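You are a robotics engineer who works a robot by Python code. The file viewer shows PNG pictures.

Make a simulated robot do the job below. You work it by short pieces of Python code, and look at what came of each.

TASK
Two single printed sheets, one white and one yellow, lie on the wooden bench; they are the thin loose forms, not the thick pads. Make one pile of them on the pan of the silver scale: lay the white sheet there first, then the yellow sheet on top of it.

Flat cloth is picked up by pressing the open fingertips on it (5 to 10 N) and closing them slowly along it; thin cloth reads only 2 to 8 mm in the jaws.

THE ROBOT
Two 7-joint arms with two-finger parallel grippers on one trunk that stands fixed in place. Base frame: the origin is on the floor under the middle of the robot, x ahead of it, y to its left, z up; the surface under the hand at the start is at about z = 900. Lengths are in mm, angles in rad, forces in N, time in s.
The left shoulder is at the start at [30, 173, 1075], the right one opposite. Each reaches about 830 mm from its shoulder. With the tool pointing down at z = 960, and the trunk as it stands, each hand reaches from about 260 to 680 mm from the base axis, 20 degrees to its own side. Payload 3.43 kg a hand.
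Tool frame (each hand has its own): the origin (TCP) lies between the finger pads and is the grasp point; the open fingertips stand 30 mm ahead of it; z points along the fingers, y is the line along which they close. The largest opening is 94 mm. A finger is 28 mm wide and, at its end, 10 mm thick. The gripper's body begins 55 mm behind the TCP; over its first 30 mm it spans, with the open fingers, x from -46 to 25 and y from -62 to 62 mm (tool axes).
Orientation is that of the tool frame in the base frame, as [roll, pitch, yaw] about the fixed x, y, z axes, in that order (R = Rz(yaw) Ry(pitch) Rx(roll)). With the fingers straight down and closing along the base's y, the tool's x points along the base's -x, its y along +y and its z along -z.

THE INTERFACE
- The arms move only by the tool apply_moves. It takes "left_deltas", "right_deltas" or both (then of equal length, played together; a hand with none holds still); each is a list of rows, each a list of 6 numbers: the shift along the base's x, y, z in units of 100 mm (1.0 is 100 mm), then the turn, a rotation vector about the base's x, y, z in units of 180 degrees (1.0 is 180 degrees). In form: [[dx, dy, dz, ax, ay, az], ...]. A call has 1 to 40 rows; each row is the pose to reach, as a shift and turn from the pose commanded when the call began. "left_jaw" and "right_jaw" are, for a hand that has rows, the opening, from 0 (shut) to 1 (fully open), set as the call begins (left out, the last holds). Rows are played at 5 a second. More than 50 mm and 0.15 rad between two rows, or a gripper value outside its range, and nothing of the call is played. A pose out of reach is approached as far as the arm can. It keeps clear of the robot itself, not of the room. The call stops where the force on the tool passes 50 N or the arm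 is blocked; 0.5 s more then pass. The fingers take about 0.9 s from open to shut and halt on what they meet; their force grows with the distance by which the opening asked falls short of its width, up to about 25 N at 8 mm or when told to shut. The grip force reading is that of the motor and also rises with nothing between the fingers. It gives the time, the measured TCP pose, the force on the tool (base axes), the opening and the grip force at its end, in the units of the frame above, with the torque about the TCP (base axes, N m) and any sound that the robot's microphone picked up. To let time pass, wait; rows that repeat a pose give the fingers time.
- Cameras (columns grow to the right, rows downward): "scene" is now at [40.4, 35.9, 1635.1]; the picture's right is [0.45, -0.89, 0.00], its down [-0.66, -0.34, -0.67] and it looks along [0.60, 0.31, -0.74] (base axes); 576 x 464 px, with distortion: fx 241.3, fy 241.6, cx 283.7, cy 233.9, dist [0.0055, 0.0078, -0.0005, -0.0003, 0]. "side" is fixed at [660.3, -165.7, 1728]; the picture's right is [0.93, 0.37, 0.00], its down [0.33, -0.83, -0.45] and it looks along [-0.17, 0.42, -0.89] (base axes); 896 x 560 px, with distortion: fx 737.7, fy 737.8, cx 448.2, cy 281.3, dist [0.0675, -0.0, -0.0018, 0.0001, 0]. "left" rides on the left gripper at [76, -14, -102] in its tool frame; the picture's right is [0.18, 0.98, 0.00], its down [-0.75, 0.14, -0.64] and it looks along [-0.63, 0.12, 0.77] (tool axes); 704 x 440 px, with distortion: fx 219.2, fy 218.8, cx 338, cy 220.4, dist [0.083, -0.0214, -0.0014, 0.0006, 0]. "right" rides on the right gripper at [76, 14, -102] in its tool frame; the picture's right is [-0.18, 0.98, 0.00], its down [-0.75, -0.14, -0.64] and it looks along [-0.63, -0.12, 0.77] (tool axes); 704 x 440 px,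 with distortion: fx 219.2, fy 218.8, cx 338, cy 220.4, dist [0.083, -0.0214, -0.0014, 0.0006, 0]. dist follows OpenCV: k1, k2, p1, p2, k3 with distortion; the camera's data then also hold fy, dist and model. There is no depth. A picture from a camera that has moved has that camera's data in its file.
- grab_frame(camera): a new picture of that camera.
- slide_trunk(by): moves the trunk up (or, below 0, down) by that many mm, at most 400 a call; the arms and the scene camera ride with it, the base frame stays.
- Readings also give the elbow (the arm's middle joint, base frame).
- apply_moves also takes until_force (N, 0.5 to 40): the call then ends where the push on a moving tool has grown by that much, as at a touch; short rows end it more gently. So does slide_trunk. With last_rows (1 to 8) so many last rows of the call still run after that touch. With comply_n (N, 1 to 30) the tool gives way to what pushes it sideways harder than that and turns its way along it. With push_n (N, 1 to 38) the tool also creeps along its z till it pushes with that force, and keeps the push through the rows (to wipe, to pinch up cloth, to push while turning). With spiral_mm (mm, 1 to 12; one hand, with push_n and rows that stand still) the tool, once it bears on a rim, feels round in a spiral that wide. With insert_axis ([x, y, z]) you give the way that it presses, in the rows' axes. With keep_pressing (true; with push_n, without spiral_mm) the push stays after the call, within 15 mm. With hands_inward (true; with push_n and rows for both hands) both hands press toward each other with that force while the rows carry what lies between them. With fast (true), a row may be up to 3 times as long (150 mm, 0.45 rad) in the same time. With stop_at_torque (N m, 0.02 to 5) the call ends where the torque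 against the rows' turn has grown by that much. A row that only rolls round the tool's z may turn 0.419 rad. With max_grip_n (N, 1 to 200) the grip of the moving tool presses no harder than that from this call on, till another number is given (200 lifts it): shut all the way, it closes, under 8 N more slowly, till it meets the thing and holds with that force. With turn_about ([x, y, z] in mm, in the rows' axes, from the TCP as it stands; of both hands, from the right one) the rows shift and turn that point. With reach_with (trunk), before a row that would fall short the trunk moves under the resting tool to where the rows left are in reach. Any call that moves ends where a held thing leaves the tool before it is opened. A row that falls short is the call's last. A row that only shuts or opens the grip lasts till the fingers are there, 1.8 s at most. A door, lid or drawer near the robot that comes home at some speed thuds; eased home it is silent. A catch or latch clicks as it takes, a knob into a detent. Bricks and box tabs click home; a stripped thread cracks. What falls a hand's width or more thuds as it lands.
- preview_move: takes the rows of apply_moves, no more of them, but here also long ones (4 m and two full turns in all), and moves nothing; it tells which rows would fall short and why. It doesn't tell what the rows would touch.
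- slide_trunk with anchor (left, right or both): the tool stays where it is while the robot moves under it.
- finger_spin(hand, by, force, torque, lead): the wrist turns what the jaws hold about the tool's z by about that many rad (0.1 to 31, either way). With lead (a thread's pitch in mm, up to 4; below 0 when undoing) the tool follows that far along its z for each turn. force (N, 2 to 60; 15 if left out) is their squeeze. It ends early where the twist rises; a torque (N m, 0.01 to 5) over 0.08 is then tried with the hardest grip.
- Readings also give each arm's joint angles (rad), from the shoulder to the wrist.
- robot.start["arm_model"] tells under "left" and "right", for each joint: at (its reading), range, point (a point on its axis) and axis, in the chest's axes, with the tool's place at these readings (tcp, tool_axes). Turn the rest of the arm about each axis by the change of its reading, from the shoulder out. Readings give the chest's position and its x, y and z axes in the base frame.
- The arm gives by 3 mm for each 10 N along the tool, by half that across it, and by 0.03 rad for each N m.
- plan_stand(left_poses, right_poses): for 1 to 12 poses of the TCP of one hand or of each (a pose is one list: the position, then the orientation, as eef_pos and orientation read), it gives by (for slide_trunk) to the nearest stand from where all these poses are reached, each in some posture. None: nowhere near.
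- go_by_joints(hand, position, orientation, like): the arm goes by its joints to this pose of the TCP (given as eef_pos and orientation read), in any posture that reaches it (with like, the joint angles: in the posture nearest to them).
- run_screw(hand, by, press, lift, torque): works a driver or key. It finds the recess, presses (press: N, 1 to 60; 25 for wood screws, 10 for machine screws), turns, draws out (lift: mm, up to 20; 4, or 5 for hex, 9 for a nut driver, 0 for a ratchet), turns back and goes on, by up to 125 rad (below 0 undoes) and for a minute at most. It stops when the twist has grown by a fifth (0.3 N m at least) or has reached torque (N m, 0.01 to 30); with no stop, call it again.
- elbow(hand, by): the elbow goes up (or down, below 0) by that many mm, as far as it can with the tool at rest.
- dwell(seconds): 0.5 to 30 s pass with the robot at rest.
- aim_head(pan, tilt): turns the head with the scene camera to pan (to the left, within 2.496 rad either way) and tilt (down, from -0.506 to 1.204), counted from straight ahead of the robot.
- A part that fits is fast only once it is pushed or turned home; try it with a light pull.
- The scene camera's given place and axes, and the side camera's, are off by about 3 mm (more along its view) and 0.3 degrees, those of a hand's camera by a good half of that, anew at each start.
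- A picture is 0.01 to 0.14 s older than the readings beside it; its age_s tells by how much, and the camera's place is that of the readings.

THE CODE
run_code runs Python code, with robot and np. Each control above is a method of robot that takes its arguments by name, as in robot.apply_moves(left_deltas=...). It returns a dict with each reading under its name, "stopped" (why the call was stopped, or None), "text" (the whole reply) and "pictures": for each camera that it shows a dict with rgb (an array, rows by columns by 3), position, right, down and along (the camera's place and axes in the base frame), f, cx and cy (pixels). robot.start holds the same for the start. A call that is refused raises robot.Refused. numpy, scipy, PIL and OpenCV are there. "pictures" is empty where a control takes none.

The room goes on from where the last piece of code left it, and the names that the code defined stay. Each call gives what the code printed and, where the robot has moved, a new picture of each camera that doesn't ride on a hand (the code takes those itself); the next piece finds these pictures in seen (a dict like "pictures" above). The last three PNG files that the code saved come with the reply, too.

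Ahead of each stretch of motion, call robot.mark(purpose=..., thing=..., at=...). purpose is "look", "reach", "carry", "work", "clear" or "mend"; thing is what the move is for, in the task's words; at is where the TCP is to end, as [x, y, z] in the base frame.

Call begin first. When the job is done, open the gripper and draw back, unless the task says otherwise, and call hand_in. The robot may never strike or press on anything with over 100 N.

Request:
begin()

```text
The code runs in /workdir/runs/start0.
time: 0.0
left_eef_pos: [412.6, 220.1, 1198.6]
left_orientation: [3.142, 0.0, -3.142]
left_ft_force: [-0.2, 0.2, 0.1]
left_moment: [-0.02, -0.03, 0.0]
left_grip_width: 94.2
left_grip_force: 0.1
left_joint angles: [-0.127, 0.171, 0.065, 1.475, -0.354, 1.566, 0.206]
left_elbow: [117.8, 268.9, 1368.4]
right_eef_pos: [466.2, -115.0, 1130.5]
right_orientation: [-3.141, 0.0, -3.14]
right_ft_force: [0.3, -0.1, -0.6]
right_moment: [0.0, -0.04, -0.01]
right_grip_width: 93.9
right_grip_force: 0.0
right_joint angles: [-0.312, 0.426, 0.01, 1.445, -0.34, 1.396, 0.403]
right_elbow: [186.7, -221.2, 1355.3]
trunk travel left (down, up): [-192.0, 218.0]
chest position: [-0.3, -0.9, 1074.7]
chest axes: [[1.0, 0.0, 0.0], [0.0, 1.0, 0.0], [0.0, 0.0, 1.0]]
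head pan, tilt: [0.471, 0.833]
at 0 s; pictures: scene, side
```

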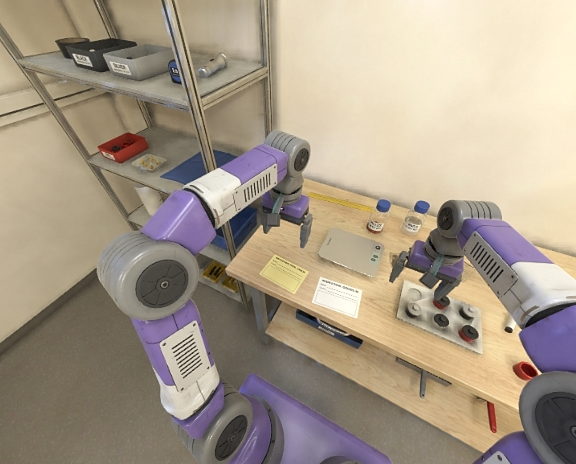

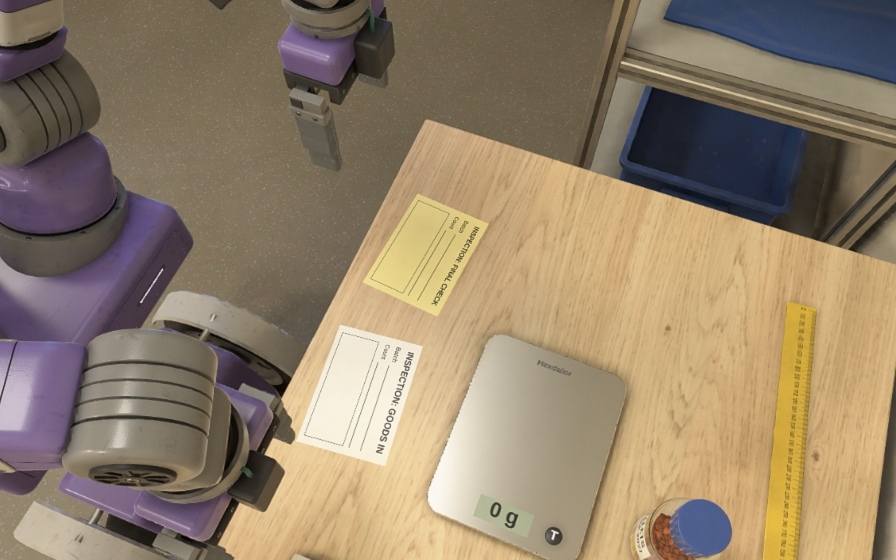

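```python
import cv2, json
from PIL import Image
S=robot.start
print(S.keys())
print({k:v for k,v in S.items() if k not in('pictures','text')})
for k,p in S['pictures'].items():
    print(k,{a:b for a,b in p.items() if a!='rgb'})
def save(p,name,box=None,s=1):
    im=Image.fromarray(p['rgb'] if isinstance(p,dict) else p)
    if box: im=im.crop(box)
    if s!=1: im=im.resize((int(im.width*s),int(im.height*s)),Image.LANCZOS)
    im.save(name)
save(S['pictures']['side'],'a.png',(250,100,700,560),2.5)
save(S['pictures']['scene'],'b.png',(200,160,520,380),4)
L=robot.grab_frame(camera='left')
print(L.keys())
save(L['pictures']['left'],'c.png',None,2)
```

```text
dict_keys(['stopped', 'text', 'time', 'left_eef_pos', 'left_orientation', 'left_ft_force', 'left_moment', 'left_grip_width', 'left_grip_force', 'left_joint angles', 'left_elbow', 'right_eef_pos', 'right_orientation', 'right_ft_force', 'right_moment', 'right_grip_width', 'right_grip_force', 'right_joint angles', 'right_elbow', 'trunk travel left (down, up)', 'chest position', 'chest axes', 'head pan, tilt', 'pictures', 'arm_model'])
{'stopped': None, 'time': 0.0, 'left_eef_pos': [412.6, 220.1, 1198.6], 'left_orientation': [3.142, 0.0, -3.142], 'left_ft_force': [-0.2, 0.2, 0.1], 'left_moment': [-0.02, -0.03, 0.0], 'left_grip_width': 94.2, 'left_grip_force': 0.1, 'left_joint angles': [-0.127, 0.171, 0.065, 1.475, -0.354, 1.566, 0.206], 'left_elbow': [117.8, 268.9, 1368.4], 'right_eef_pos': [466.2, -115.0, 1130.5], 'right_orientation': [-3.141, 0.0, -3.14], 'right_ft_force': [0.3, -0.1, -0.6], 'right_moment': [0.0, -0.04, -0.01], 'right_grip_width': 93.9, 'right_grip_force': 0.0, 'right_joint angles': [-0.312, 0.426, 0.01, 1.445, -0.34, 1.396, 0.403], 'right_elbow': [186.7, -221.2, 1355.3], 'trunk travel left (down, up)':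 [-192.0, 218.0], 'chest position': [-0.3, -0.9, 1074.7], 'chest axes': [[1.0, 0.0, 0.0], [0.0, 1.0, 0.0], [0.0, 0.0, 1.0]], 'head pan, tilt': [0.471, 0.833], 'arm_model': {'left': {'at': [-0.12758, 0.17087, 0.06423, 1.4748, -0.3543, 1.56591, 0.20543], 'range': [[-2.25147, 2.25147], [-1.46608, 2.05949], [-2.56563, 2.56563], [0.03491, 2.56563], [-2.86234, 2.86234], [-2.00713, 2.00713], [-3.00197, 3.00197]], 'point': [[30.0, 119.2, -148.5], [30.0, 173.4, 0.0], [46.3, 204.2, 90.3], [118.7, 267.5, 297.5], [214.6, 260.1, 330.3], [412.7, 218.8, 329.4], [412.7, 218.8, 259.3]], 'axis': [[0.0, 0.3429, 0.9394], [0.1272, 0.9317, -0.3401], [-0.1687, -0.3176, -0.9331], [0.1896, 0.9185, -0.3469], [-0.979, 0.2039, 0.0048], [0.2039, 0.979, 0.0], [-0.0001, 0.0001, 1.0]], 'slides': [False, False, False, False, False, False, False], 'tcp': [412.7, 218.8, 124.3], 'tool_axes': [[-1.0, 0.0, -0.0001], [0.0, 1.0, -0.0001], [0.0001, -0.0001, -1.0]]}, 'right': {'at': [-0.31311, 0.42656, 0.0103, 1.44443, -0.34086, 1.39644, 0.40352], 'range': [[-2.25147, 2.25147], [-1.46608, 2.05949], [-2.56563, 2.56563], [0.03491, 2.56563], [-2.86234, 2.86234], [-2.00713, 2.00713], [-3.00197, 3.00197]], 'point': [[30.0, -119.2, -148.5], [30.0, -173.4, 0.0], [68.1, -192.1, 86.9], [187.6, -220.8, 279.5], [283.8, -192.6, 296.0], [467.1, -114.3, 260.8], [467.1, -114.3, 190.8]], 'axis': [[0.0, 0.3429, -0.9394], [-0.308, 0.8937, 0.3262], [0.3937, -0.1925, 0.8989], [-0.3168, 0.8895, 0.3292], [0.9057, 0.3868, -0.1736], [-0.3928, 0.9196, 0.0], [0.0, 0.0, -1.0]], 'slides': [False, False, False, False, False, False, False], 'tcp': [467.1, -114.3, 55.8], 'tool_axes': [[-1.0, 0.0, 0.0], [0.0, 1.0, 0.0], [0.0, 0.0, -1.0]]}}}
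scene {'position': array([  40.4,   35.9, 1635.1]), 'right': array([ 0.4543, -0.8909,  0.    ]), 'down': array([-0.6592, -0.3361, -0.6727]), 'along': array([ 0.5993,  0.3056, -0.7399]), 'f': 241.3, 'cx': 283.7, 'cy': 233.9, 'fy': 241.6, 'dist': array([ 0.0055,  0.0078, -0.0005, -0.0003,  0.    ]), 'model': 'radial', 'age_s': 0.025}
right {'position': array([ 391.1, -100.2, 1233.7]), 'right': array([0.1837, 0.983 , 0.0011]), 'down': array([ 0.7541, -0.1417,  0.6413]), 'along': array([ 0.6305, -0.117 , -0.7673]), 'f': 219.2, 'cx': 338.0, 'cy': 220.4, 'fy': 218.8, 'dist': array([ 0.083 , -0.0214, -0.0014,  0.0006,  0.    ]), 'model': 'radial', 'age_s': 0.031}
left {'position': array([ 338.9,  204.3, 1300.5]), 'right': array([-0.185 ,  0.9827, -0.0012]), 'down': array([0.7533, 0.1426, 0.642 ]), 'along': array([ 0.631 ,  0.1179, -0.7668]), 'f': 219.2, 'cx': 338.0, 'cy': 220.4, 'fy': 218.8, 'dist': array([ 0.083 , -0.0214, -0.0014,  0.0006,  0.    ]), 'model': 'radial', 'age_s': 0.044}
side {'position': array([ 660.3, -165.7, 1728. ]), 'right': array([0.9283, 0.3719, 0.    ]), 'down': array([ 0.3322, -0.8292, -0.4496]), 'along': array([-0.1672,  0.4173, -0.8932]), 'f': 737.7, 'cx': 448.2, 'cy': 281.3, 'fy': 737.8, 'dist': array([ 0.0675, -0.    , -0.0018,  0.0001,  0.    ]), 'model': 'radial', 'age_s': 0.044}
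dict_keys(['stopped', 'text', 'taken', 'pictures'])
at 0 s; pictures: a.png, b.png, c.png
```

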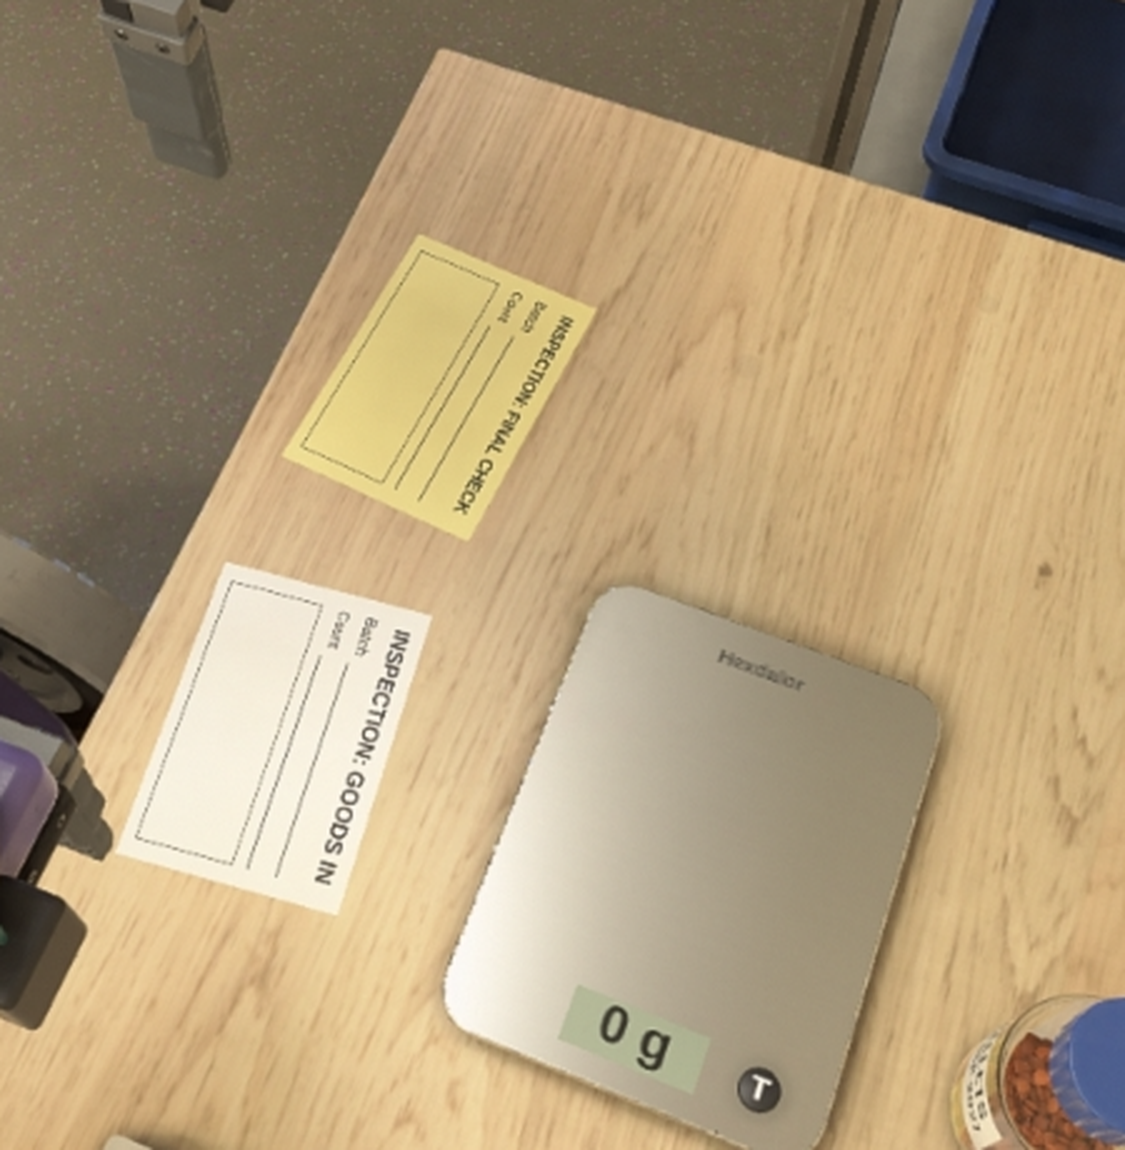

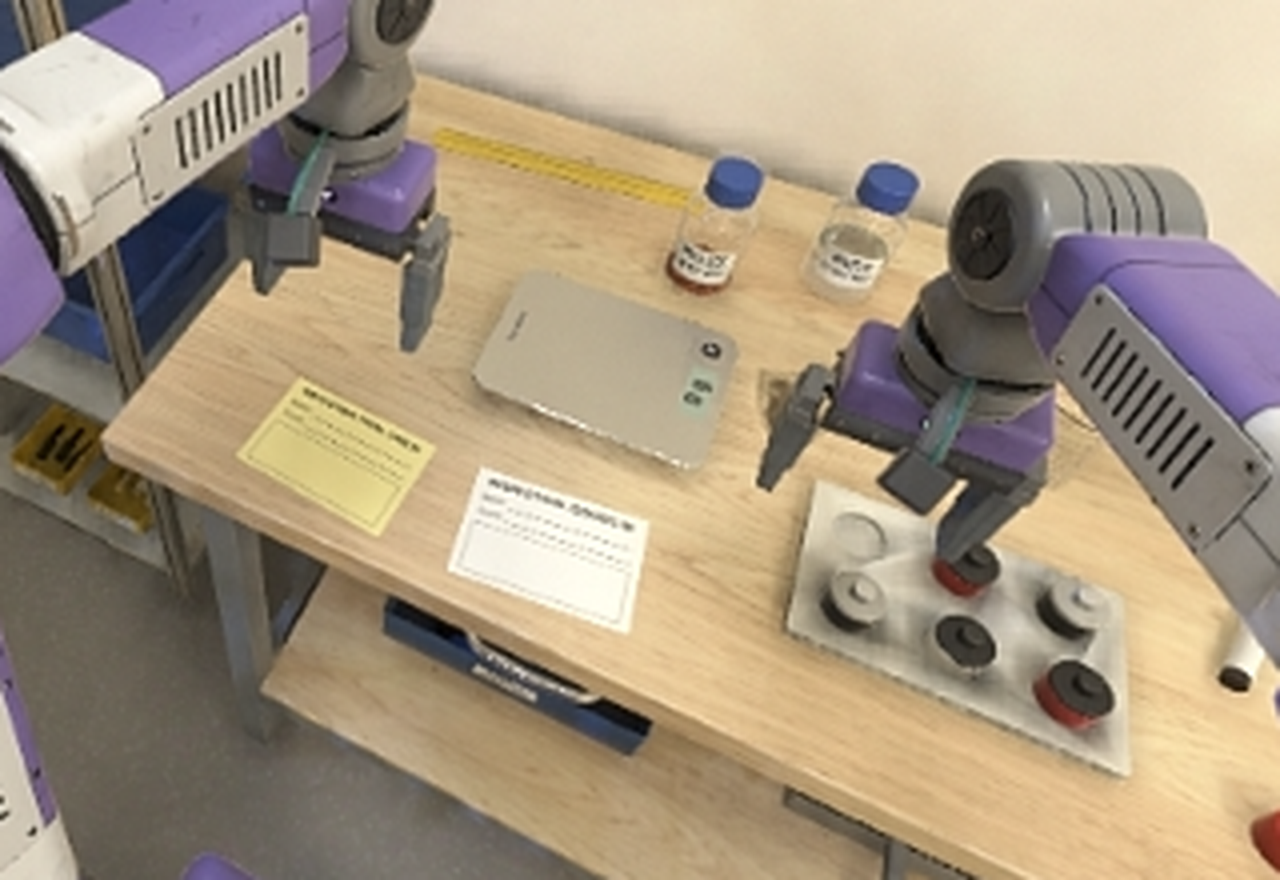

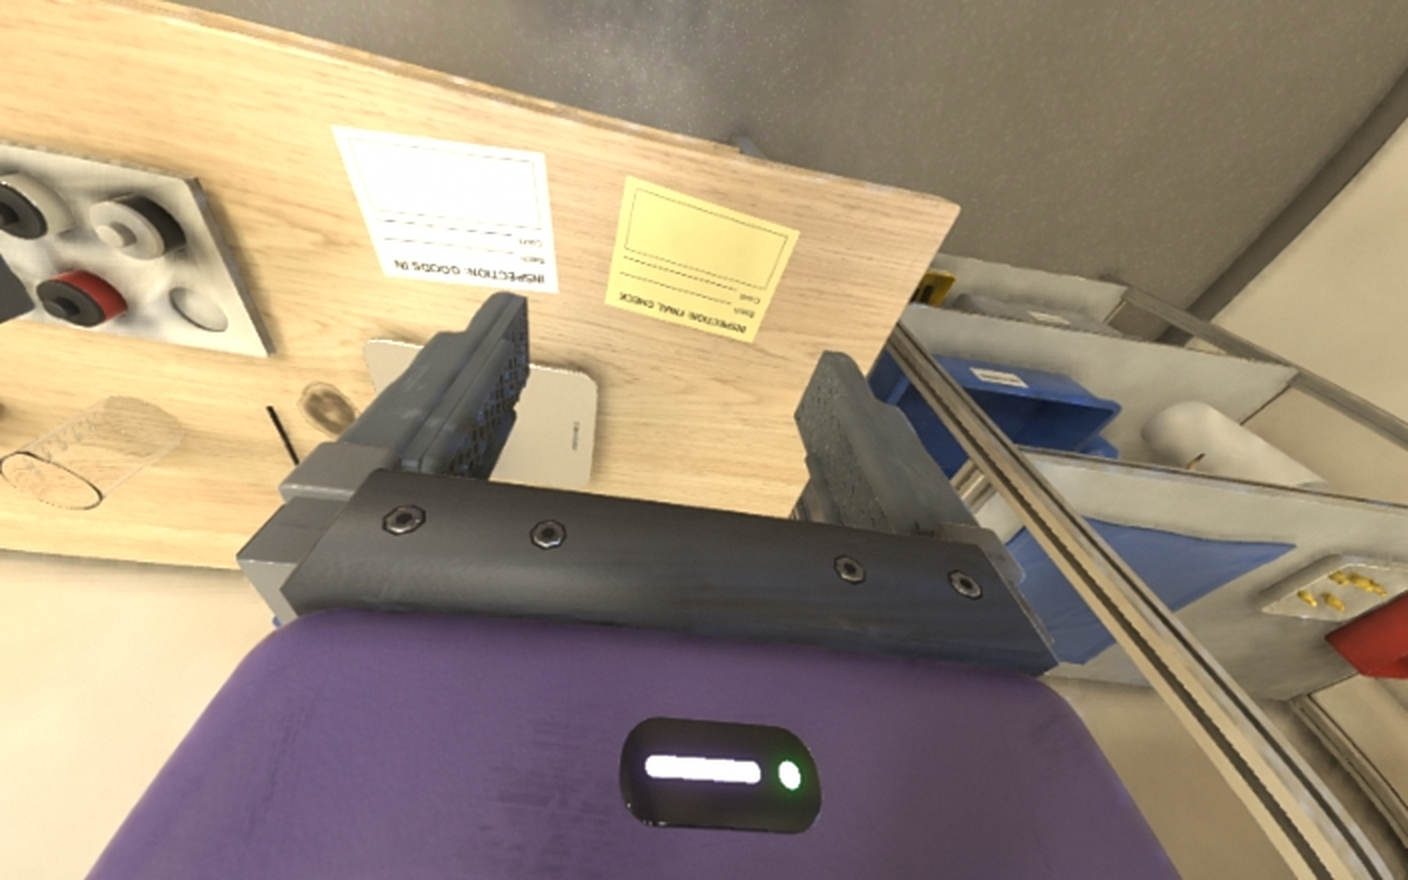

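```python
from scipy.spatial.transform import Rotation as Rot
def KD(p): return np.array([[p['f'],0,p['cx']],[0,p['fy'],p['cy']],[0,0,1.]]),np.array(p['dist'],float)
def RC(p): return np.array([p['right'],p['down'],p['along']],float)
def ray(p,uv):
    K,D=KD(p); n=cv2.undistortPointsIter(np.array([[uv]],float),K,D,None,None,(3,100,1e-9))[0,0]
    d=RC(p).T@np.array([n[0],n[1],1]); return np.array(p['position'],float),d/np.linalg.norm(d)
def onz(p,uv,z):
    o,d=ray(p,uv); return o+d*(z-o[2])/d[2]
def proj(p,X):
    K,D=KD(p); X=(np.atleast_2d(X)-p['position'])@RC(p).T
    return cv2.projectPoints(X,np.zeros(3),np.zeros(3),K,D)[0][:,0]
def tri(obs):
    A=np.zeros((3,3));b=np.zeros(3);rs=[]
    for p,uv in obs:
        o,d=ray(p,uv);M=np.eye(3)-np.outer(d,d);A+=M;b+=M@o;rs.append((o,M))
    X=np.linalg.solve(A,b); return X,[round(float(np.linalg.norm(M@(X-o))),1) for o,M in rs]
np.set_printoptions(precision=2,suppress=True)
P=S['pictures']; sd=P['side'];sc=P['scene'];lf=P['left']
a=lambda x,y:(250+(x+.5)/2.5-.5,100+(y+.5)/2.5-.5)
b=lambda x,y:(200+(x+.5)/4-.5,160+(y+.5)/4-.5)
c=lambda x,y:((x+.5)/2-.5,(y+.5)/2-.5)
pts={'Y nl':(a(419,234),b(236,457),c(799,231)),'Y fl':(a(597,308),b(302,377),c(753,342)),'Y fr':(a(468,540),b(437,446),c(605,303)),'Y nr':(a(282,456),b(379,535),c(627,176)),
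'W nl':(a(227,562),b(447,570),c(544,153)),'W fl':(a(432,615),b(482,467),c(558,293)),'W fr':(a(337,914),b(649,519),c(385,276)),'W nr':(a(117,853),b(629,633),c(331,126)),
'corner':(a(441,47),b(104,436),c(960,206))}
for k,(u,v,w) in pts.items():
    print(k,tri([(sd,u),(sc,v),(lf,w)]),onz(sd,u,900),onz(sc,v,900),onz(lf,w,900))
for u in [a(441,47),a(300,320),a(200,515),a(100,710)]: print('edge',onz(sd,u,900))
for u in [c(960,206),c(740,150),c(500,90),c(200,8)]: print('edge',onz(lf,u,900))
print('T',tri([(sd,a(759,1089)),(sc,b(711,349))]))
print('logo',tri([(sd,a(761,671)),(sc,b(517,326)),(lf,c(576,436))]))
for u in [a(600,590),a(640,586),a(920,680),a(941,720),a(825,1130),a(470,1030),a(445,985)]: print('scale',onz(sd,u,920))
save(P['right'],'c.png',None,2)
```

```text
Y nl (array([420.65, 324.94, 906.68]), [1.2, 4.2, 3.7]) [418.13 327.82 900.  ] [423.   331.72 900.  ] [424.17 323.91 900.  ]
Y fl (array([523.68, 316.33, 907.74]), [0.7, 2.4, 1.7]) [522.44 320.06 900.  ] [528.9  321.86 900.  ] [527.55 316.76 900.  ]
Y fr (array([511.21, 171.27, 907.03]), [1.9, 3.5, 1.8]) [510.01 172.09 900.  ] [515.43 176.07 900.  ] [515.05 168.97 900.  ]
Y nr (array([408.66, 179.92, 906.72]), [2.6, 3.6, 2.0]) [405.9  180.08 900.  ] [411.5  184.81 900.  ] [411.56 178.35 900.  ]
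W nl (array([407.11, 118.12, 904.16]), [2.0, 3.2, 2.0]) [405.38 117.56 900.  ] [408.22 121.69 900.  ] [409.46 115.82 900.  ]
W fl (array([510.12, 128.52, 906.17]), [1.5, 2.7, 1.6]) [508.86 129.09 900.  ] [513.21 131.85 900.  ] [514.09 126.1  900.  ]
W fr (array([525.98, -16.57, 906.1 ]), [2.6, 3.5, 1.4]) [524.78 -18.07 900.  ] [529.55 -13.45 900.  ] [529.78 -21.44 900.  ]
W nr (array([423.  , -28.16, 903.82]), [2.2, 3.2, 1.7]) [421.46 -29.69 900.  ] [423.97 -25.33 900.  ] [425.2  -31.86 900.  ]
corner (array([384.38, 442.16, 907.14]), [0.8, 3.7, 3.9]) [381.11 447.51 900.  ] [387.75 450.3  900.  ] [386.54 442.2  900.  ]
edge [381.11 447.51 900.  ]
edge [381.34 255.63 900.  ]
edge [382.11 135.42 900.  ]
edge [383.04  27.52 900.  ]
edge [386.54 442.2  900.  ]
edge [379.82 259.83 900.  ]
edge [379.45  87.03 900.  ]
edge [377.21 -92.21 900.  ]
T (array([720.73, -19.69, 920.68]), [2.3, 2.3])
logo (array([663.94, 153.49, 921.91]), [1.2, 3.2, 2.1])
scale [581.36 163.21 920.  ]
scale [598.21 172.17 920.  ]
scale [733.4  176.14 920.  ]
scale [747.45 161.14 920.  ]
scale [750.04 -26.71 920.  ]
scale [599.98 -44.97 920.  ]
scale [583.12 -31.9  920.  ]
at 0 s; pictures: c.png
```

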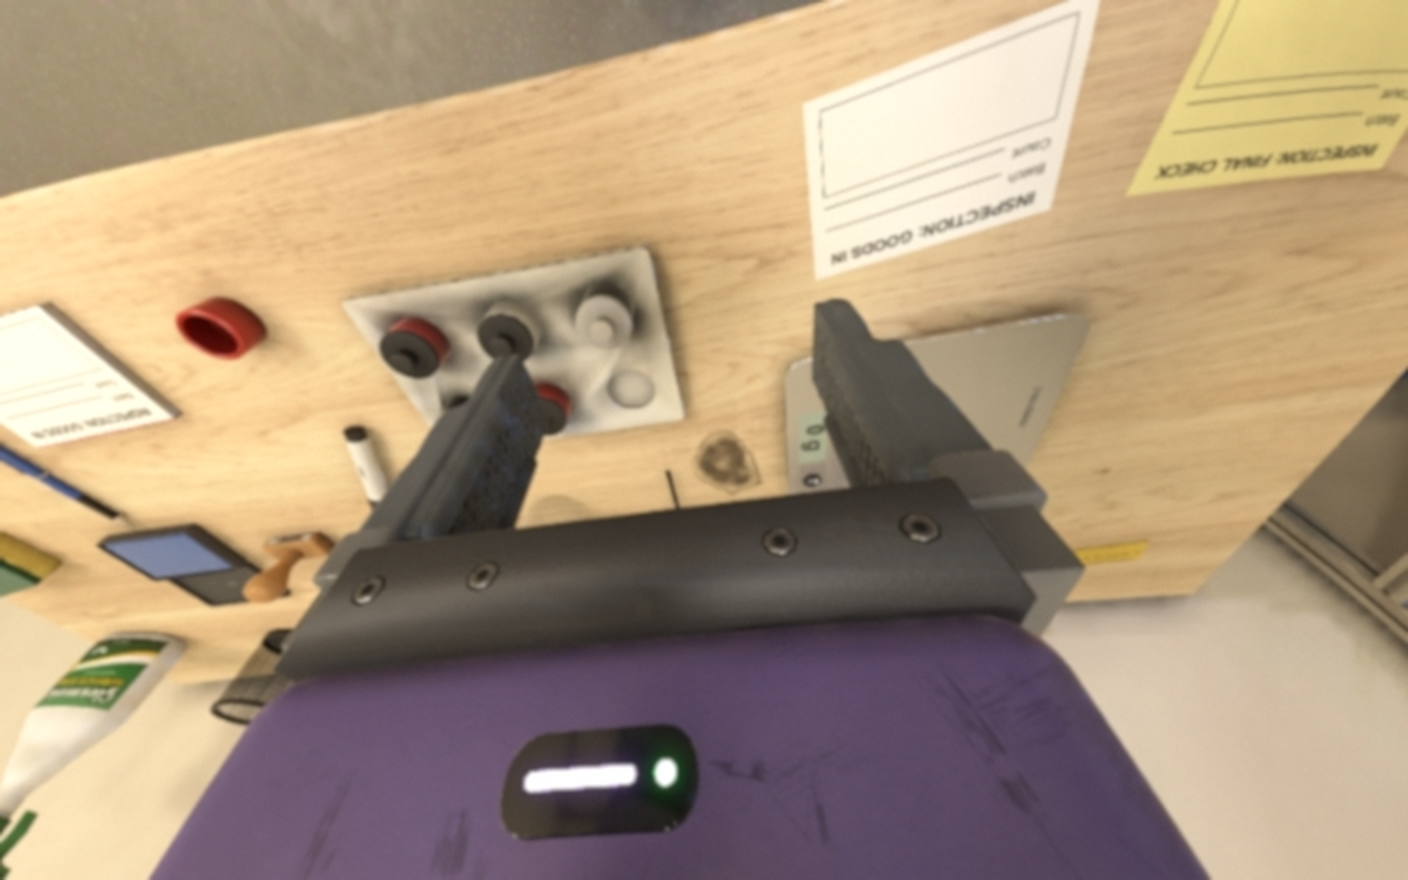

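```python
def Rside(pitch,yaw,cam=-1):
    # tool z forward, pitched down; cam=+1: tool x to the left
    z=np.array([1.,0,0]);x=np.array([0,cam*1.,0]);y=np.cross(z,x)
    return Rot.from_euler('z',yaw,degrees=True)*Rot.from_euler('y',pitch,degrees=True)*Rot.from_matrix(np.array([x,y,z]).T)
R0=Rot.from_euler('xyz',S['left_orientation']);p0=np.array(S['left_eef_pos'])
import warnings; warnings.filterwarnings('ignore')
for cam in(-1,1):
  for pitch in(0,15,30):
    for yaw in(0,-20,-40):
        R=Rside(pitch,yaw,cam); out=[]
        for y in(50,248):
            p=np.array([376,y,904])-30*R.apply([0,0,1])
            r=robot.plan_stand(left_poses=[list(p)+list(R.as_euler('xyz'))])
            out.append(r.get('by'))
        print(cam,pitch,yaw,out)
print(r)
```

```text
-1 0 0 [200.0, 100.0]
-1 0 -20 [200.0, 0.0]
-1 0 -40 [100.0, 0.0]
-1 15 0 [200.0, 100.0]
-1 15 -20 [200.0, 100.0]
-1 15 -40 [100.0, 0.0]
-1 30 0 [None, 200.0]
-1 30 -20 [None, 100.0]
-1 30 -40 [200.0, 0.0]
1 0 0 [200.0, 100.0]
1 0 -20 [200.0, 0.0]
1 0 -40 [100.0, 0.0]
1 15 0 [200.0, 100.0]
1 15 -20 [200.0, 100.0]
1 15 -40 [100.0, 0.0]
1 30 0 [None, 200.0]
1 30 -20 [None, 100.0]
1 30 -40 [200.0, 0.0]
{'stopped': None, 'text': 'by: 0.0', 'by': 0.0, 'pictures': {}}
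at 0 s; pictures: scene, side
```

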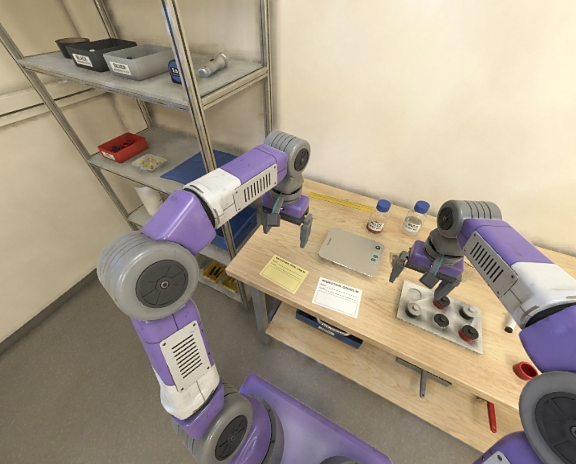

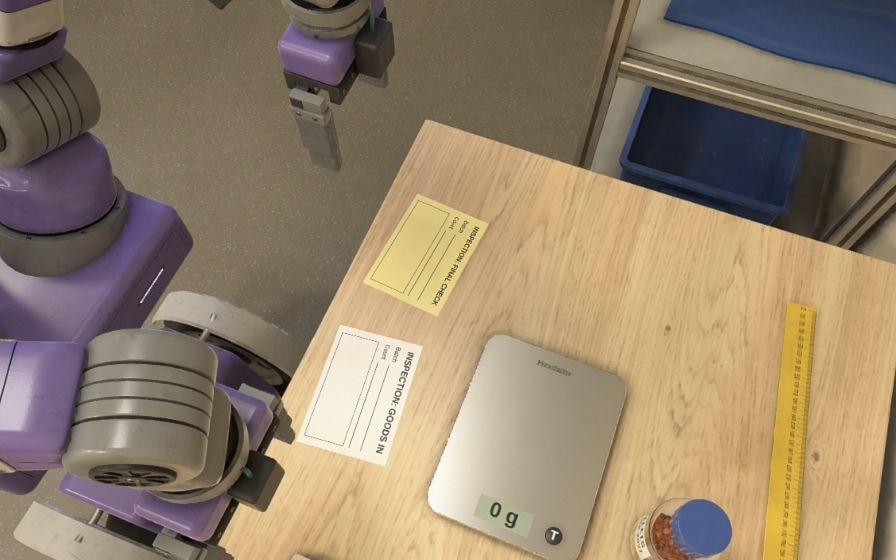

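```python
from scipy.optimize import least_squares
AM=S['arm_model']
def fk(h,q,chest):
    m=AM[h];R=np.eye(3);t=np.zeros(3);pts=[]
    for i in range(7):
        p=np.array(m['point'][i]);ax=np.array(m['axis'][i]);ax=ax/np.linalg.norm(ax)
        pts.append(R@p+t+chest)
        Ri=Rot.from_rotvec(ax*(q[i]-m['at'][i])).as_matrix()
        t=R@(p-Ri@p)+t;R=R@Ri
    return R@np.array(m['tcp'])+t+chest,R@np.array(m['tool_axes']).T,pts
def ik(h,p,R,q0,chest,w=.5):
    rg=np.array(AM[h]['range']);q0=np.clip(q0,rg[:,0]+.021,rg[:,1]-.021)
    def f(q):
        a_,B,_=fk(h,q,chest)
        return np.r_[a_-p,300*(Rot.from_matrix(B)*R.inv()).as_rotvec(),w*(q-q0)]
    s=least_squares(f,q0,bounds=(rg[:,0]+.02,rg[:,1]-.02));return s.x,np.linalg.norm(s.fun[:6])
def follow(h,q,wps,chest,n=12):
    p,R,_=fk(h,q,chest);R=Rot.from_matrix(R)
    for p1,R1 in wps:
        rv=(R1*R.inv()).as_rotvec();e=0
        for s in np.linspace(0,1,n+1)[1:]:
            q,er=ik(h,p+(np.array(p1)-p)*s,Rot.from_rotvec(rv*s)*R,q,chest);e=max(e,er)
        p,R=np.array(p1,float),R1
        print(p,q,round(e,1),'elbow',fk(h,q,chest)[2][3])
    return q
Rd=Rot.from_matrix(np.diag([-1.,1,-1]))
ch=np.array([0,0,1275.])
for cam in(-1,1):
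  for yaw in (0,-20):
    print(cam,yaw)
    follow('left',np.array(S['left_joint angles']),[([480,248,933],Rd),([420,50,933],Rd),([300,60,903],Rside(10,yaw,cam)),([346,50,903],Rside(10,yaw,cam)),([620,80,950],Rside(35,yaw,cam)),([346,248,903],Rside(10,yaw,cam))],ch)
for z in(700,900,1100,1300): print(z,onz(sd,(583,160),z),onz(sd,(628,0),z),onz(sc,(233,260),z),onz(sc,(200,120),z),onz(lf,c(1400,870),z),onz(lf,c(905,345),z))
r=robot.grab_frame(camera='scene');save(r['pictures']['scene'],'a.png',None,2.5)
```

```text
-1 0
[480. 248. 933.] [ 0.17  1.01 -0.12  1.64 -0.54  0.47  0.25] 0.0 elbow [ 317.65  270.84 1388.98]
[420.  50. 933.] [-0.37  1.12 -0.23  1.85 -0.45  0.3   0.69] 0.0 elbow [ 317.95  114.69 1412.36]
[300.  60. 903.] [ 0.85  1.99  0.15  2.14 -0.89 -1.99  0.38] 0.0 elbow [ 219.09  310.58 1049.92]
[346.  50. 903.] [ 0.82  1.96  0.27  2.08 -0.8  -1.87  0.39] 0.0 elbow [ 231.9   309.33 1060.54]
[620.  80. 950.] [ 0.6   1.59  0.85  1.62  0.23 -1.01  0.13] 0.0 elbow [ 311.05  313.01 1192.85]
[346. 248. 903.] [ 1.39  1.54  0.26  2.13 -1.13 -1.35  0.62] 0.0 elbow [  98.27  461.97 1143.46]
-1 -20
[480. 248. 933.] [ 0.17  1.01 -0.12  1.64 -0.54  0.47  0.25] 0.0 elbow [ 317.65  270.84 1388.98]
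[420.  50. 933.] [-0.37  1.12 -0.23  1.85 -0.45  0.3   0.69] 0.0 elbow [ 317.95  114.69 1412.36]
[300.  60. 903.] [ 0.47  1.81 -0.1   2.19 -0.8  -1.99  0.72] 0.0 elbow [ 300.89  267.87 1123.59]
[346.  50. 903.] [ 0.44  1.74 -0.01  2.13 -0.71 -1.86  0.77] 0.0 elbow [ 312.2   268.54 1146.38]
[620.  80. 950.] [ 0.22  1.26  0.17  1.61 -0.16 -0.58  0.99] 0.0 elbow [ 341.3   255.21 1315.37]
[346. 248. 903.] [ 0.93  1.38 -0.15  2.03 -1.22 -1.52  1.02] 0.0 elbow [ 219.15  428.69 1209.57]
1 0
[480. 248. 933.] [ 0.17  1.01 -0.12  1.64 -0.54  0.47  0.25] 0.0 elbow [ 317.65  270.84 1388.98]
[420.  50. 933.] [-0.37  1.12 -0.23  1.85 -0.45  0.3   0.69] 0.0 elbow [ 317.95  114.69 1412.36]
[300.  60. 903.] [-0.88  2.04 -0.19  2.14  1.   -1.86 -0.97] 0.0 elbow [ 208.1   -80.34 1179.49]
[346.  50. 903.] [-0.87  1.97 -0.28  2.08  0.92 -1.74 -1.03] 0.0 elbow [ 219.94  -78.24 1198.65]
[620.  80. 950.] [-0.58  1.49 -0.71  1.62  0.15 -0.62 -1.14] 0.0 elbow [ 313.45   24.68 1327.59]
[346. 248. 903.] [-0.32  2.04 -0.74  2.15  0.53 -1.99 -0.8 ] 19.5 elbow [ 299.26   55.01 1138.2 ]
1 -20
[480. 248. 933.] [ 0.17  1.01 -0.12  1.64 -0.54  0.47  0.25] 0.0 elbow [ 317.65  270.84 1388.98]
[420.  50. 933.] [-0.37  1.12 -0.23  1.85 -0.45  0.3   0.69] 0.0 elbow [ 317.95  114.69 1412.36]
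[300.  60. 903.] [-0.85  2.04 -0.35  2.24  0.64 -1.99 -0.98] 27.8 elbow [ 219.41  -71.31 1177.68]
[346.  50. 903.] [-0.76  2.04 -0.45  2.13  0.53 -1.99 -1.03] 25.7 elbow [ 239.13  -52.14 1171.92]
[620.  80. 950.] [-0.61  1.64 -0.99  1.61 -0.36 -0.9  -0.69] 0.0 elbow [ 309.32    9.25 1291.34]
[346. 248. 903.] [ 0.46  1.56 -0.56  2.03 -0.86 -1.99 -1.85] 0.0 elbow [ 310.83  314.9  1195.33]
700 [594.22 612.56 700.  ] [562.45 994.86 700.  ] [538.33 561.13 700.  ] [1698.79 1737.13  700.  ] [4446.93 7322.06  700.  ] [587.99 593.84 700.  ]
900 [607.07 461.15 900.  ] [581.49 769.07 900.  ] [431.83 448.79 900.  ] [1344.09 1373.27  900.  ] [3078.73 4951.45  900.  ] [505.03 464.1  900.  ]
1100 [ 619.93  309.74 1100.  ] [ 600.52  543.28 1100.  ] [ 325.33  336.46 1100.  ] [ 989.39 1009.41 1100.  ] [1710.52 2580.84 1100.  ] [ 422.07  334.36 1100.  ]
1300 [ 632.79  158.32 1300.  ] [ 619.56  317.49 1300.  ] [ 218.84  224.12 1300.  ] [ 634.7   645.55 1300.  ] [ 342.32  210.23 1300.  ] [ 339.11  204.62 1300.  ]
at 0 s; pictures: a.png
```

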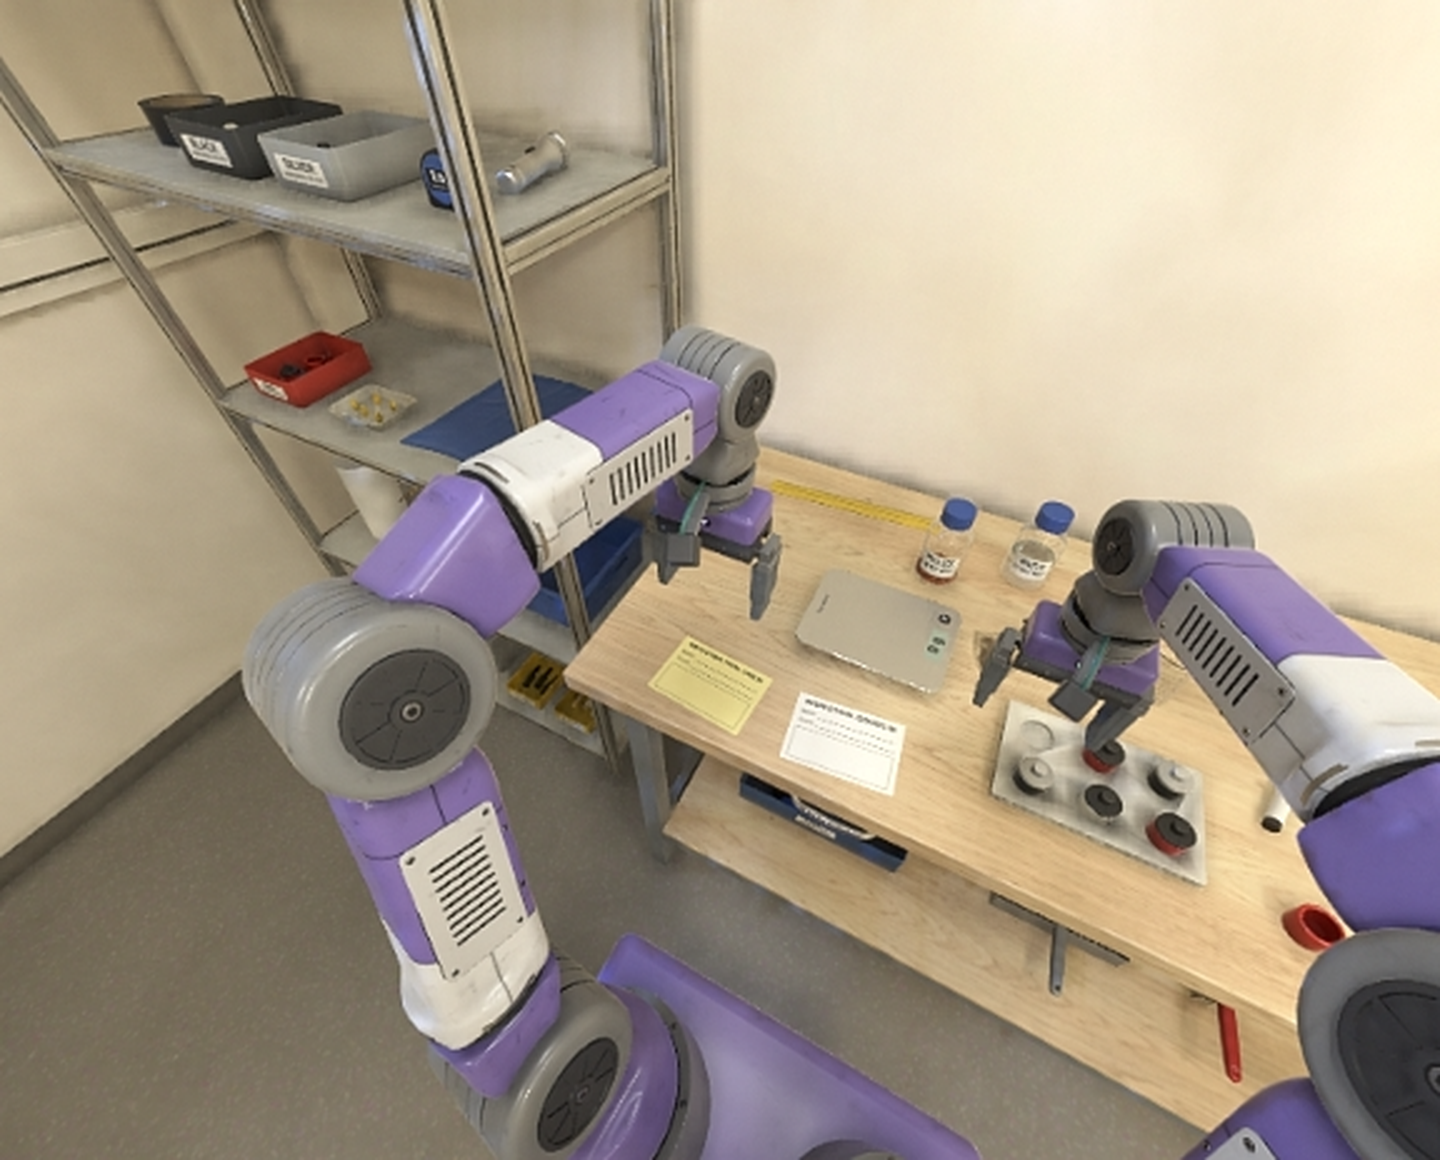

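```python
robot.mark(purpose='reach',thing='yellow sheet',at=[490,246,933])
r=robot.slide_trunk(by=205,anchor='left');print(r['text'])
last=r
def row(p0,R0,p,R): return list((np.array(p,float)-p0)/100)+list((R*R0.inv()).as_rotvec()/np.pi)
p0=np.array(r['left_eef_pos']);R0=Rot.from_euler('xyz',r['left_orientation'])
for yaw in(0,-15,-30):
  for pitch in(0,10):
    Rg=Rside(pitch,yaw);zg=Rg.apply([0,0,1]);Rp=Rot.from_euler('y',35-pitch,degrees=True)*Rg
    tw=np.array([376,55,903]);ty=np.array([376,248,903])
    W=[([490,246,933],Rd),([420,246,933],Rd),([490,52,933],Rd),([420,55,933],Rd),([400,60,980],Rd),(tw-80*zg+[0,0,40],Rg),(tw-80*zg,Rg),(tw-30*zg,Rg),([420,60,1000],Rg),([620,80,955],Rp),(ty-80*zg+[0,0,80],Rg),(ty-80*zg,Rg),(ty-30*zg,Rg)]
    try: print(yaw,pitch,robot.preview_move(left_deltas=[row(p0,R0,*w) for w in W])['text'])
    except robot.Refused as e: print(e)
```

```text
time: 3.5
left_eef_pos: [413.1, 219.0, 1199.0]
left_orientation: [3.142, 0.0, -3.142]
left_ft_force: [-0.3, 0.3, 1.0]
left_moment: [0.01, 0.02, -0.01]
left_grip_width: 94.2
left_grip_force: 0.1
left_joint angles: [-0.017, 0.311, -0.023, 1.96, -0.438, 0.918, 0.274]
left_elbow: [161.1, 271.5, 1557.0]
right_eef_pos: [467.2, -114.6, 1335.4]
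right_orientation: [-3.141, 0.0, -3.14]
right_ft_force: [-0.3, -0.3, -0.6]
right_moment: [0.0, 0.01, 0.02]
right_grip_width: 93.9
right_grip_force: 0.0
right_joint angles: [-0.314, 0.426, 0.009, 1.447, -0.34, 1.395, 0.403]
right_elbow: [187.2, -220.7, 1559.5]
trunk travel left (down, up): [-397.0, 13.0]
chest position: [0.7, 0.9, 1280.8]
chest axes: [[1.0, 0.0, 0.0], [0.0, 1.0, 0.0], [0.0, 0.0, 1.0]]
head pan, tilt: [0.471, 0.833]
0 0 left hand would fall short: row 6, 7, 8, 9, 11, 12 (row 6: the arm would meet the robot's body; short by 49.0 mm and 0.925 rad; another posture of the arm reaches the last pose; with reach_with the robot looks for a place from which the rows are in reach)
0 10 left hand would fall short: row 6, 7, 8, 9, 11, 12, 13 (row 6: the arm would meet the robot's body; short by 43.0 mm and 0.803 rad; another posture of the arm reaches the last pose; with reach_with the robot looks for a place from which the rows are in reach)
-15 0 left hand would fall short: row 6, 7, 8, 9 (row 6: the arm would meet the robot's body; short by 42.0 mm and 0.733 rad; another posture of the arm reaches the last pose; with reach_with the robot looks for a place from which the rows are in reach)
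-15 10 left hand would fall short: row 6, 7, 8, 9 (row 6: the arm would meet the robot's body; short by 36.0 mm and 0.628 rad; another posture of the arm reaches the last pose; with reach_with the robot looks for a place from which the rows are in reach)
-30 0 left hand would fall short: row 6, 7, 8, 9 (row 6: the arm would meet the robot's body; short by 28.0 mm and 0.471 rad; another posture of the arm reaches the last pose; with reach_with the robot looks for a place from which the rows are in reach)
-30 10 left hand would fall short: row 6, 7, 8, 9 (row 6: the arm would meet the robot's body; short by 25.0 mm and 0.401 rad; another posture of the arm reaches the last pose; with reach_with the robot looks for a place from which the rows are in reach)
at 3 s; pictures: scene, side
```

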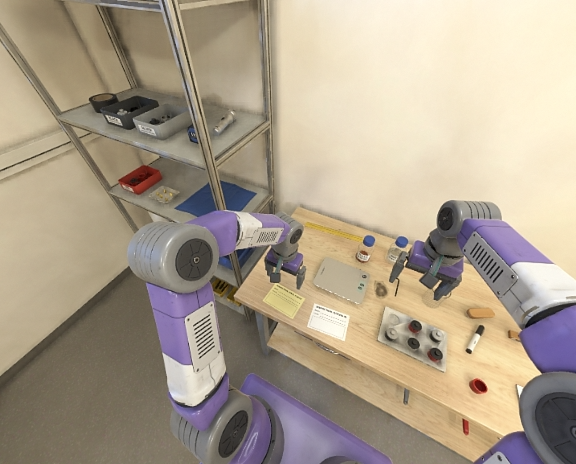

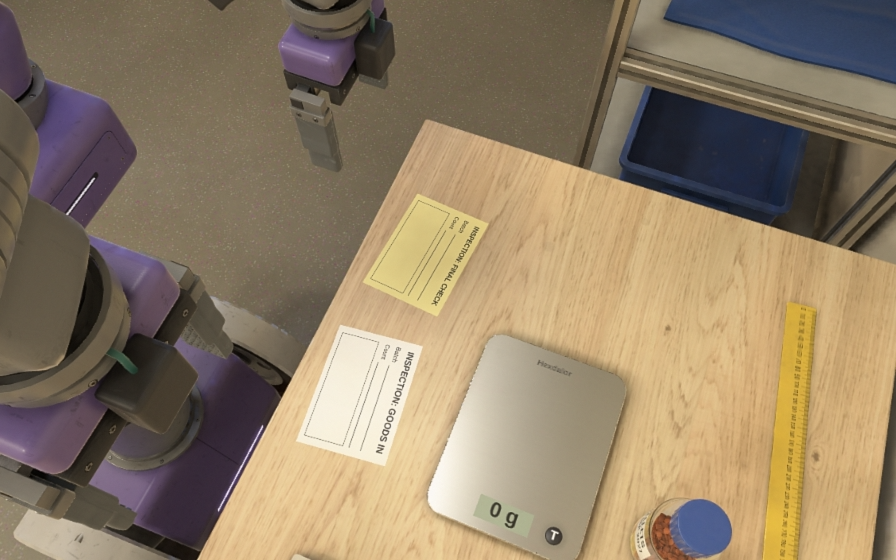

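```python
def pv(W,h='left'):
    p0=np.array(last[h+'_eef_pos']);R0=Rot.from_euler('xyz',last[h+'_orientation'])
    try: return robot.preview_move(**{h+'_deltas':[row(p0,R0,*w) for w in W]})['text'][:190]
    except robot.Refused as e: return str(e)
for yw in (55,90):
 for yaw in(0,-15,-30,-45,-60):
  for pitch in(0,10):
    Rg=Rside(pitch,yaw);zg=Rg.apply([0,0,1])
    tw=np.array([376,yw,903]);ty=np.array([376,248,903])
    W=[([490,246,933],Rd),([420,246,933],Rd),(ty-30*zg+[-45,0,60],Rg),(tw-30*zg+[-45,0,0],Rg),(tw-30*zg,Rg)]
    print(yw,yaw,pitch,pv(W))
```

```text
55 0 0 every row is in reach
55 0 10 left hand would fall short: row 4, 5 (row 4: the arm would meet the robot's body; short by 174.0 mm and 0.0 rad; another posture of the arm reaches the last pose; with reach_with the robot l
55 -15 0 every row is in reach
55 -15 10 every row is in reach
55 -30 0 every row is in reach
55 -30 10 every row is in reach
55 -45 0 every row is in reach
55 -45 10 every row is in reach
55 -60 0 every row is in reach
55 -60 10 every row is in reach
90 0 0 every row is in reach
90 0 10 left hand would fall short: row 4, 5 (row 4: the arm would meet the robot's body; short by 138.0 mm and 0.0 rad; another posture of the arm reaches the last pose; with reach_with the robot l
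90 -15 0 every row is in reach
90 -15 10 every row is in reach
90 -30 0 every row is in reach
90 -30 10 every row is in reach
90 -45 0 every row is in reach
90 -45 10 every row is in reach
90 -60 0 every row is in reach
90 -60 10 every row is in reach
at 3 s; pictures: scene, side
```

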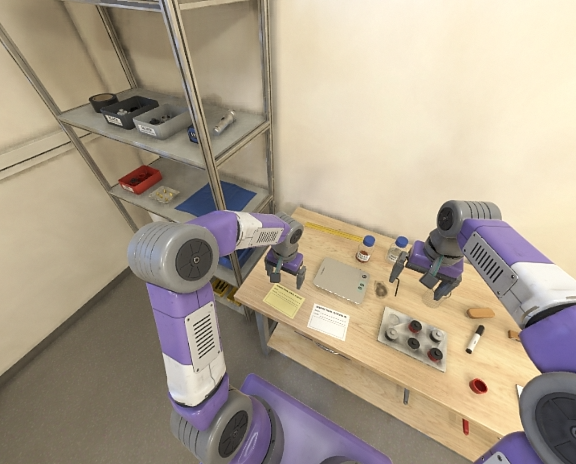

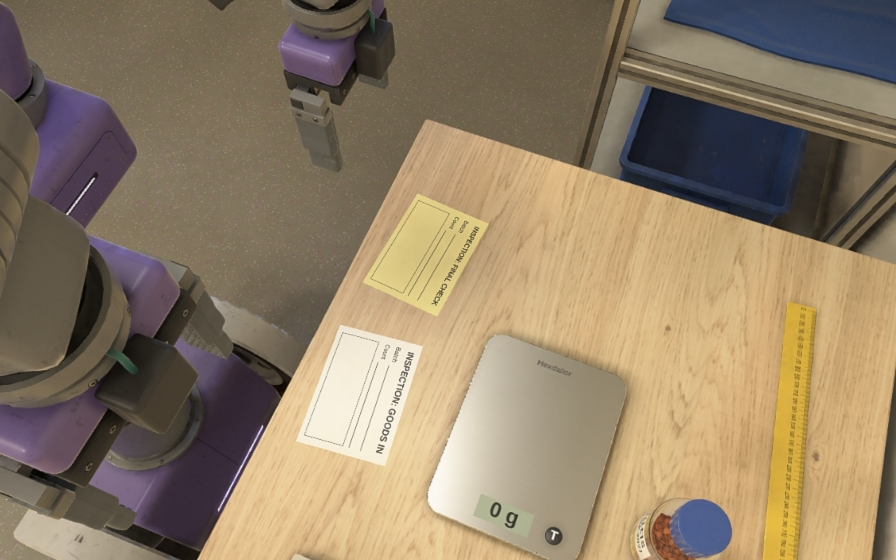

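```python
Rz=lambda d:Rot.from_euler('z',d,degrees=True);Ry=lambda d:Rot.from_euler('y',d,degrees=True)
ok=[]
for yaw in(-10,-15,-20,-30):
    Rg=Rside(0,yaw);zg=Rg.apply([0,0,1]);Rp=Ry(35)*Rg
    tw=np.array([374,55,903]);ty=np.array([374,248,903])
    W=[([486,52,933],Rz(6)*Rd),([415,55,933],Rd),([450,150,960],Rd),([486,246,933],Rz(-5)*Rd),([415,248,933],Rd),([410,246,970],Rd),([305,200,975],Rg),(tw-30*zg+[-48,0,0],Rg),(tw-30*zg,Rg),([400,65,990],Ry(10)*Rg),([620,80,955],Rp),([560,90,1000],Rp),(ty-30*zg+[-48,0,80],Rg),(ty-30*zg+[-48,0,0],Rg),(ty-30*zg,Rg),([400,230,990],Ry(10)*Rg),([620,80,955],Rp)]
    t=pv(W);print(yaw,t);ok.append('every row' in t)
cmd={'p':np.array(last['left_eef_pos']),'R':Rot.from_euler('xyz',last['left_orientation'])}
from scipy.interpolate import PchipInterpolator
from scipy.spatial.transform import Slerp
def plan(wps,step=30,astep=.1,ease=True):
    ps=np.array([cmd['p']]+[np.array(w[0],float) for w in wps]);Rs=Rot.concatenate([cmd['R']]+[w[1] for w in wps])
    d=[max(np.linalg.norm(ps[i+1]-ps[i])/step,(Rs[i+1]*Rs[i].inv()).magnitude()/astep,1e-3) for i in range(len(wps))]
    s=np.r_[0,np.cumsum(d)];n=max(2,int(np.ceil(s[-1]*(1.25 if ease else 1))))
    u=np.linspace(0,1,n+1)[1:]
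    if ease: u=.5*u+.5*(3*u**2-2*u**3)
    u=np.clip(u*s[-1],0,s[-1])
    return list(zip(PchipInterpolator(s,ps)(u),Slerp(s,Rs)(u)))
def show(r): print({k:r[k] for k in r if k in('stopped','time','chest position') or k.startswith('left') or 'sound' in k})
def play(pl,**kw):
    global last
    r=robot.apply_moves(left_deltas=[row(cmd['p'],cmd['R'],p,R) for p,R in pl],**kw);last=r
    cmd['p'],cmd['R']=np.array(pl[-1][0],float),pl[-1][1]
    if r['stopped'] or 'push_n' in kw or 'until_force' in kw: cmd['p']=np.array(r['left_eef_pos'])
    show(r);return r
def go(wps,step=30,astep=.1,ease=True,**kw): return play(plan(wps,step,astep,ease),**kw)
def cam(n): return robot.grab_frame(camera=n)['pictures'][n]
if any(ok):
    robot.mark(purpose='reach',thing='white sheet',at=[486,52,933])
    go([([486,52,950],Rz(6.2)*Rd)],step=38,left_jaw=.5)
    l1=cam('left');save(l1,'c.png',None,2)
```

```text
-10 every row is in reach
-15 every row is in reach
-20 every row is in reach
-30 every row is in reach
{'stopped': None, 'time': 6.1, 'left_eef_pos': [484.8, 51.3, 950.6], 'left_orientation': [3.14, -0.003, -3.031], 'left_ft_force': [0.2, 1.1, -1.0], 'left_moment': [-0.01, 0.04, 0.02], 'left_grip_width': 47.4, 'left_grip_force': 0.0, 'left_joint angles': [-0.239, 1.154, -0.11, 1.578, -0.49, 0.536, 0.74], 'left_elbow': [330.1, 142.5, 1398.0], "left joints allow a turn about the tool's z of": [4.189, -3.316], 'chest position': [0.9, 0.9, 1280.6]}
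at 6 s; pictures: scene, side, c.png
```

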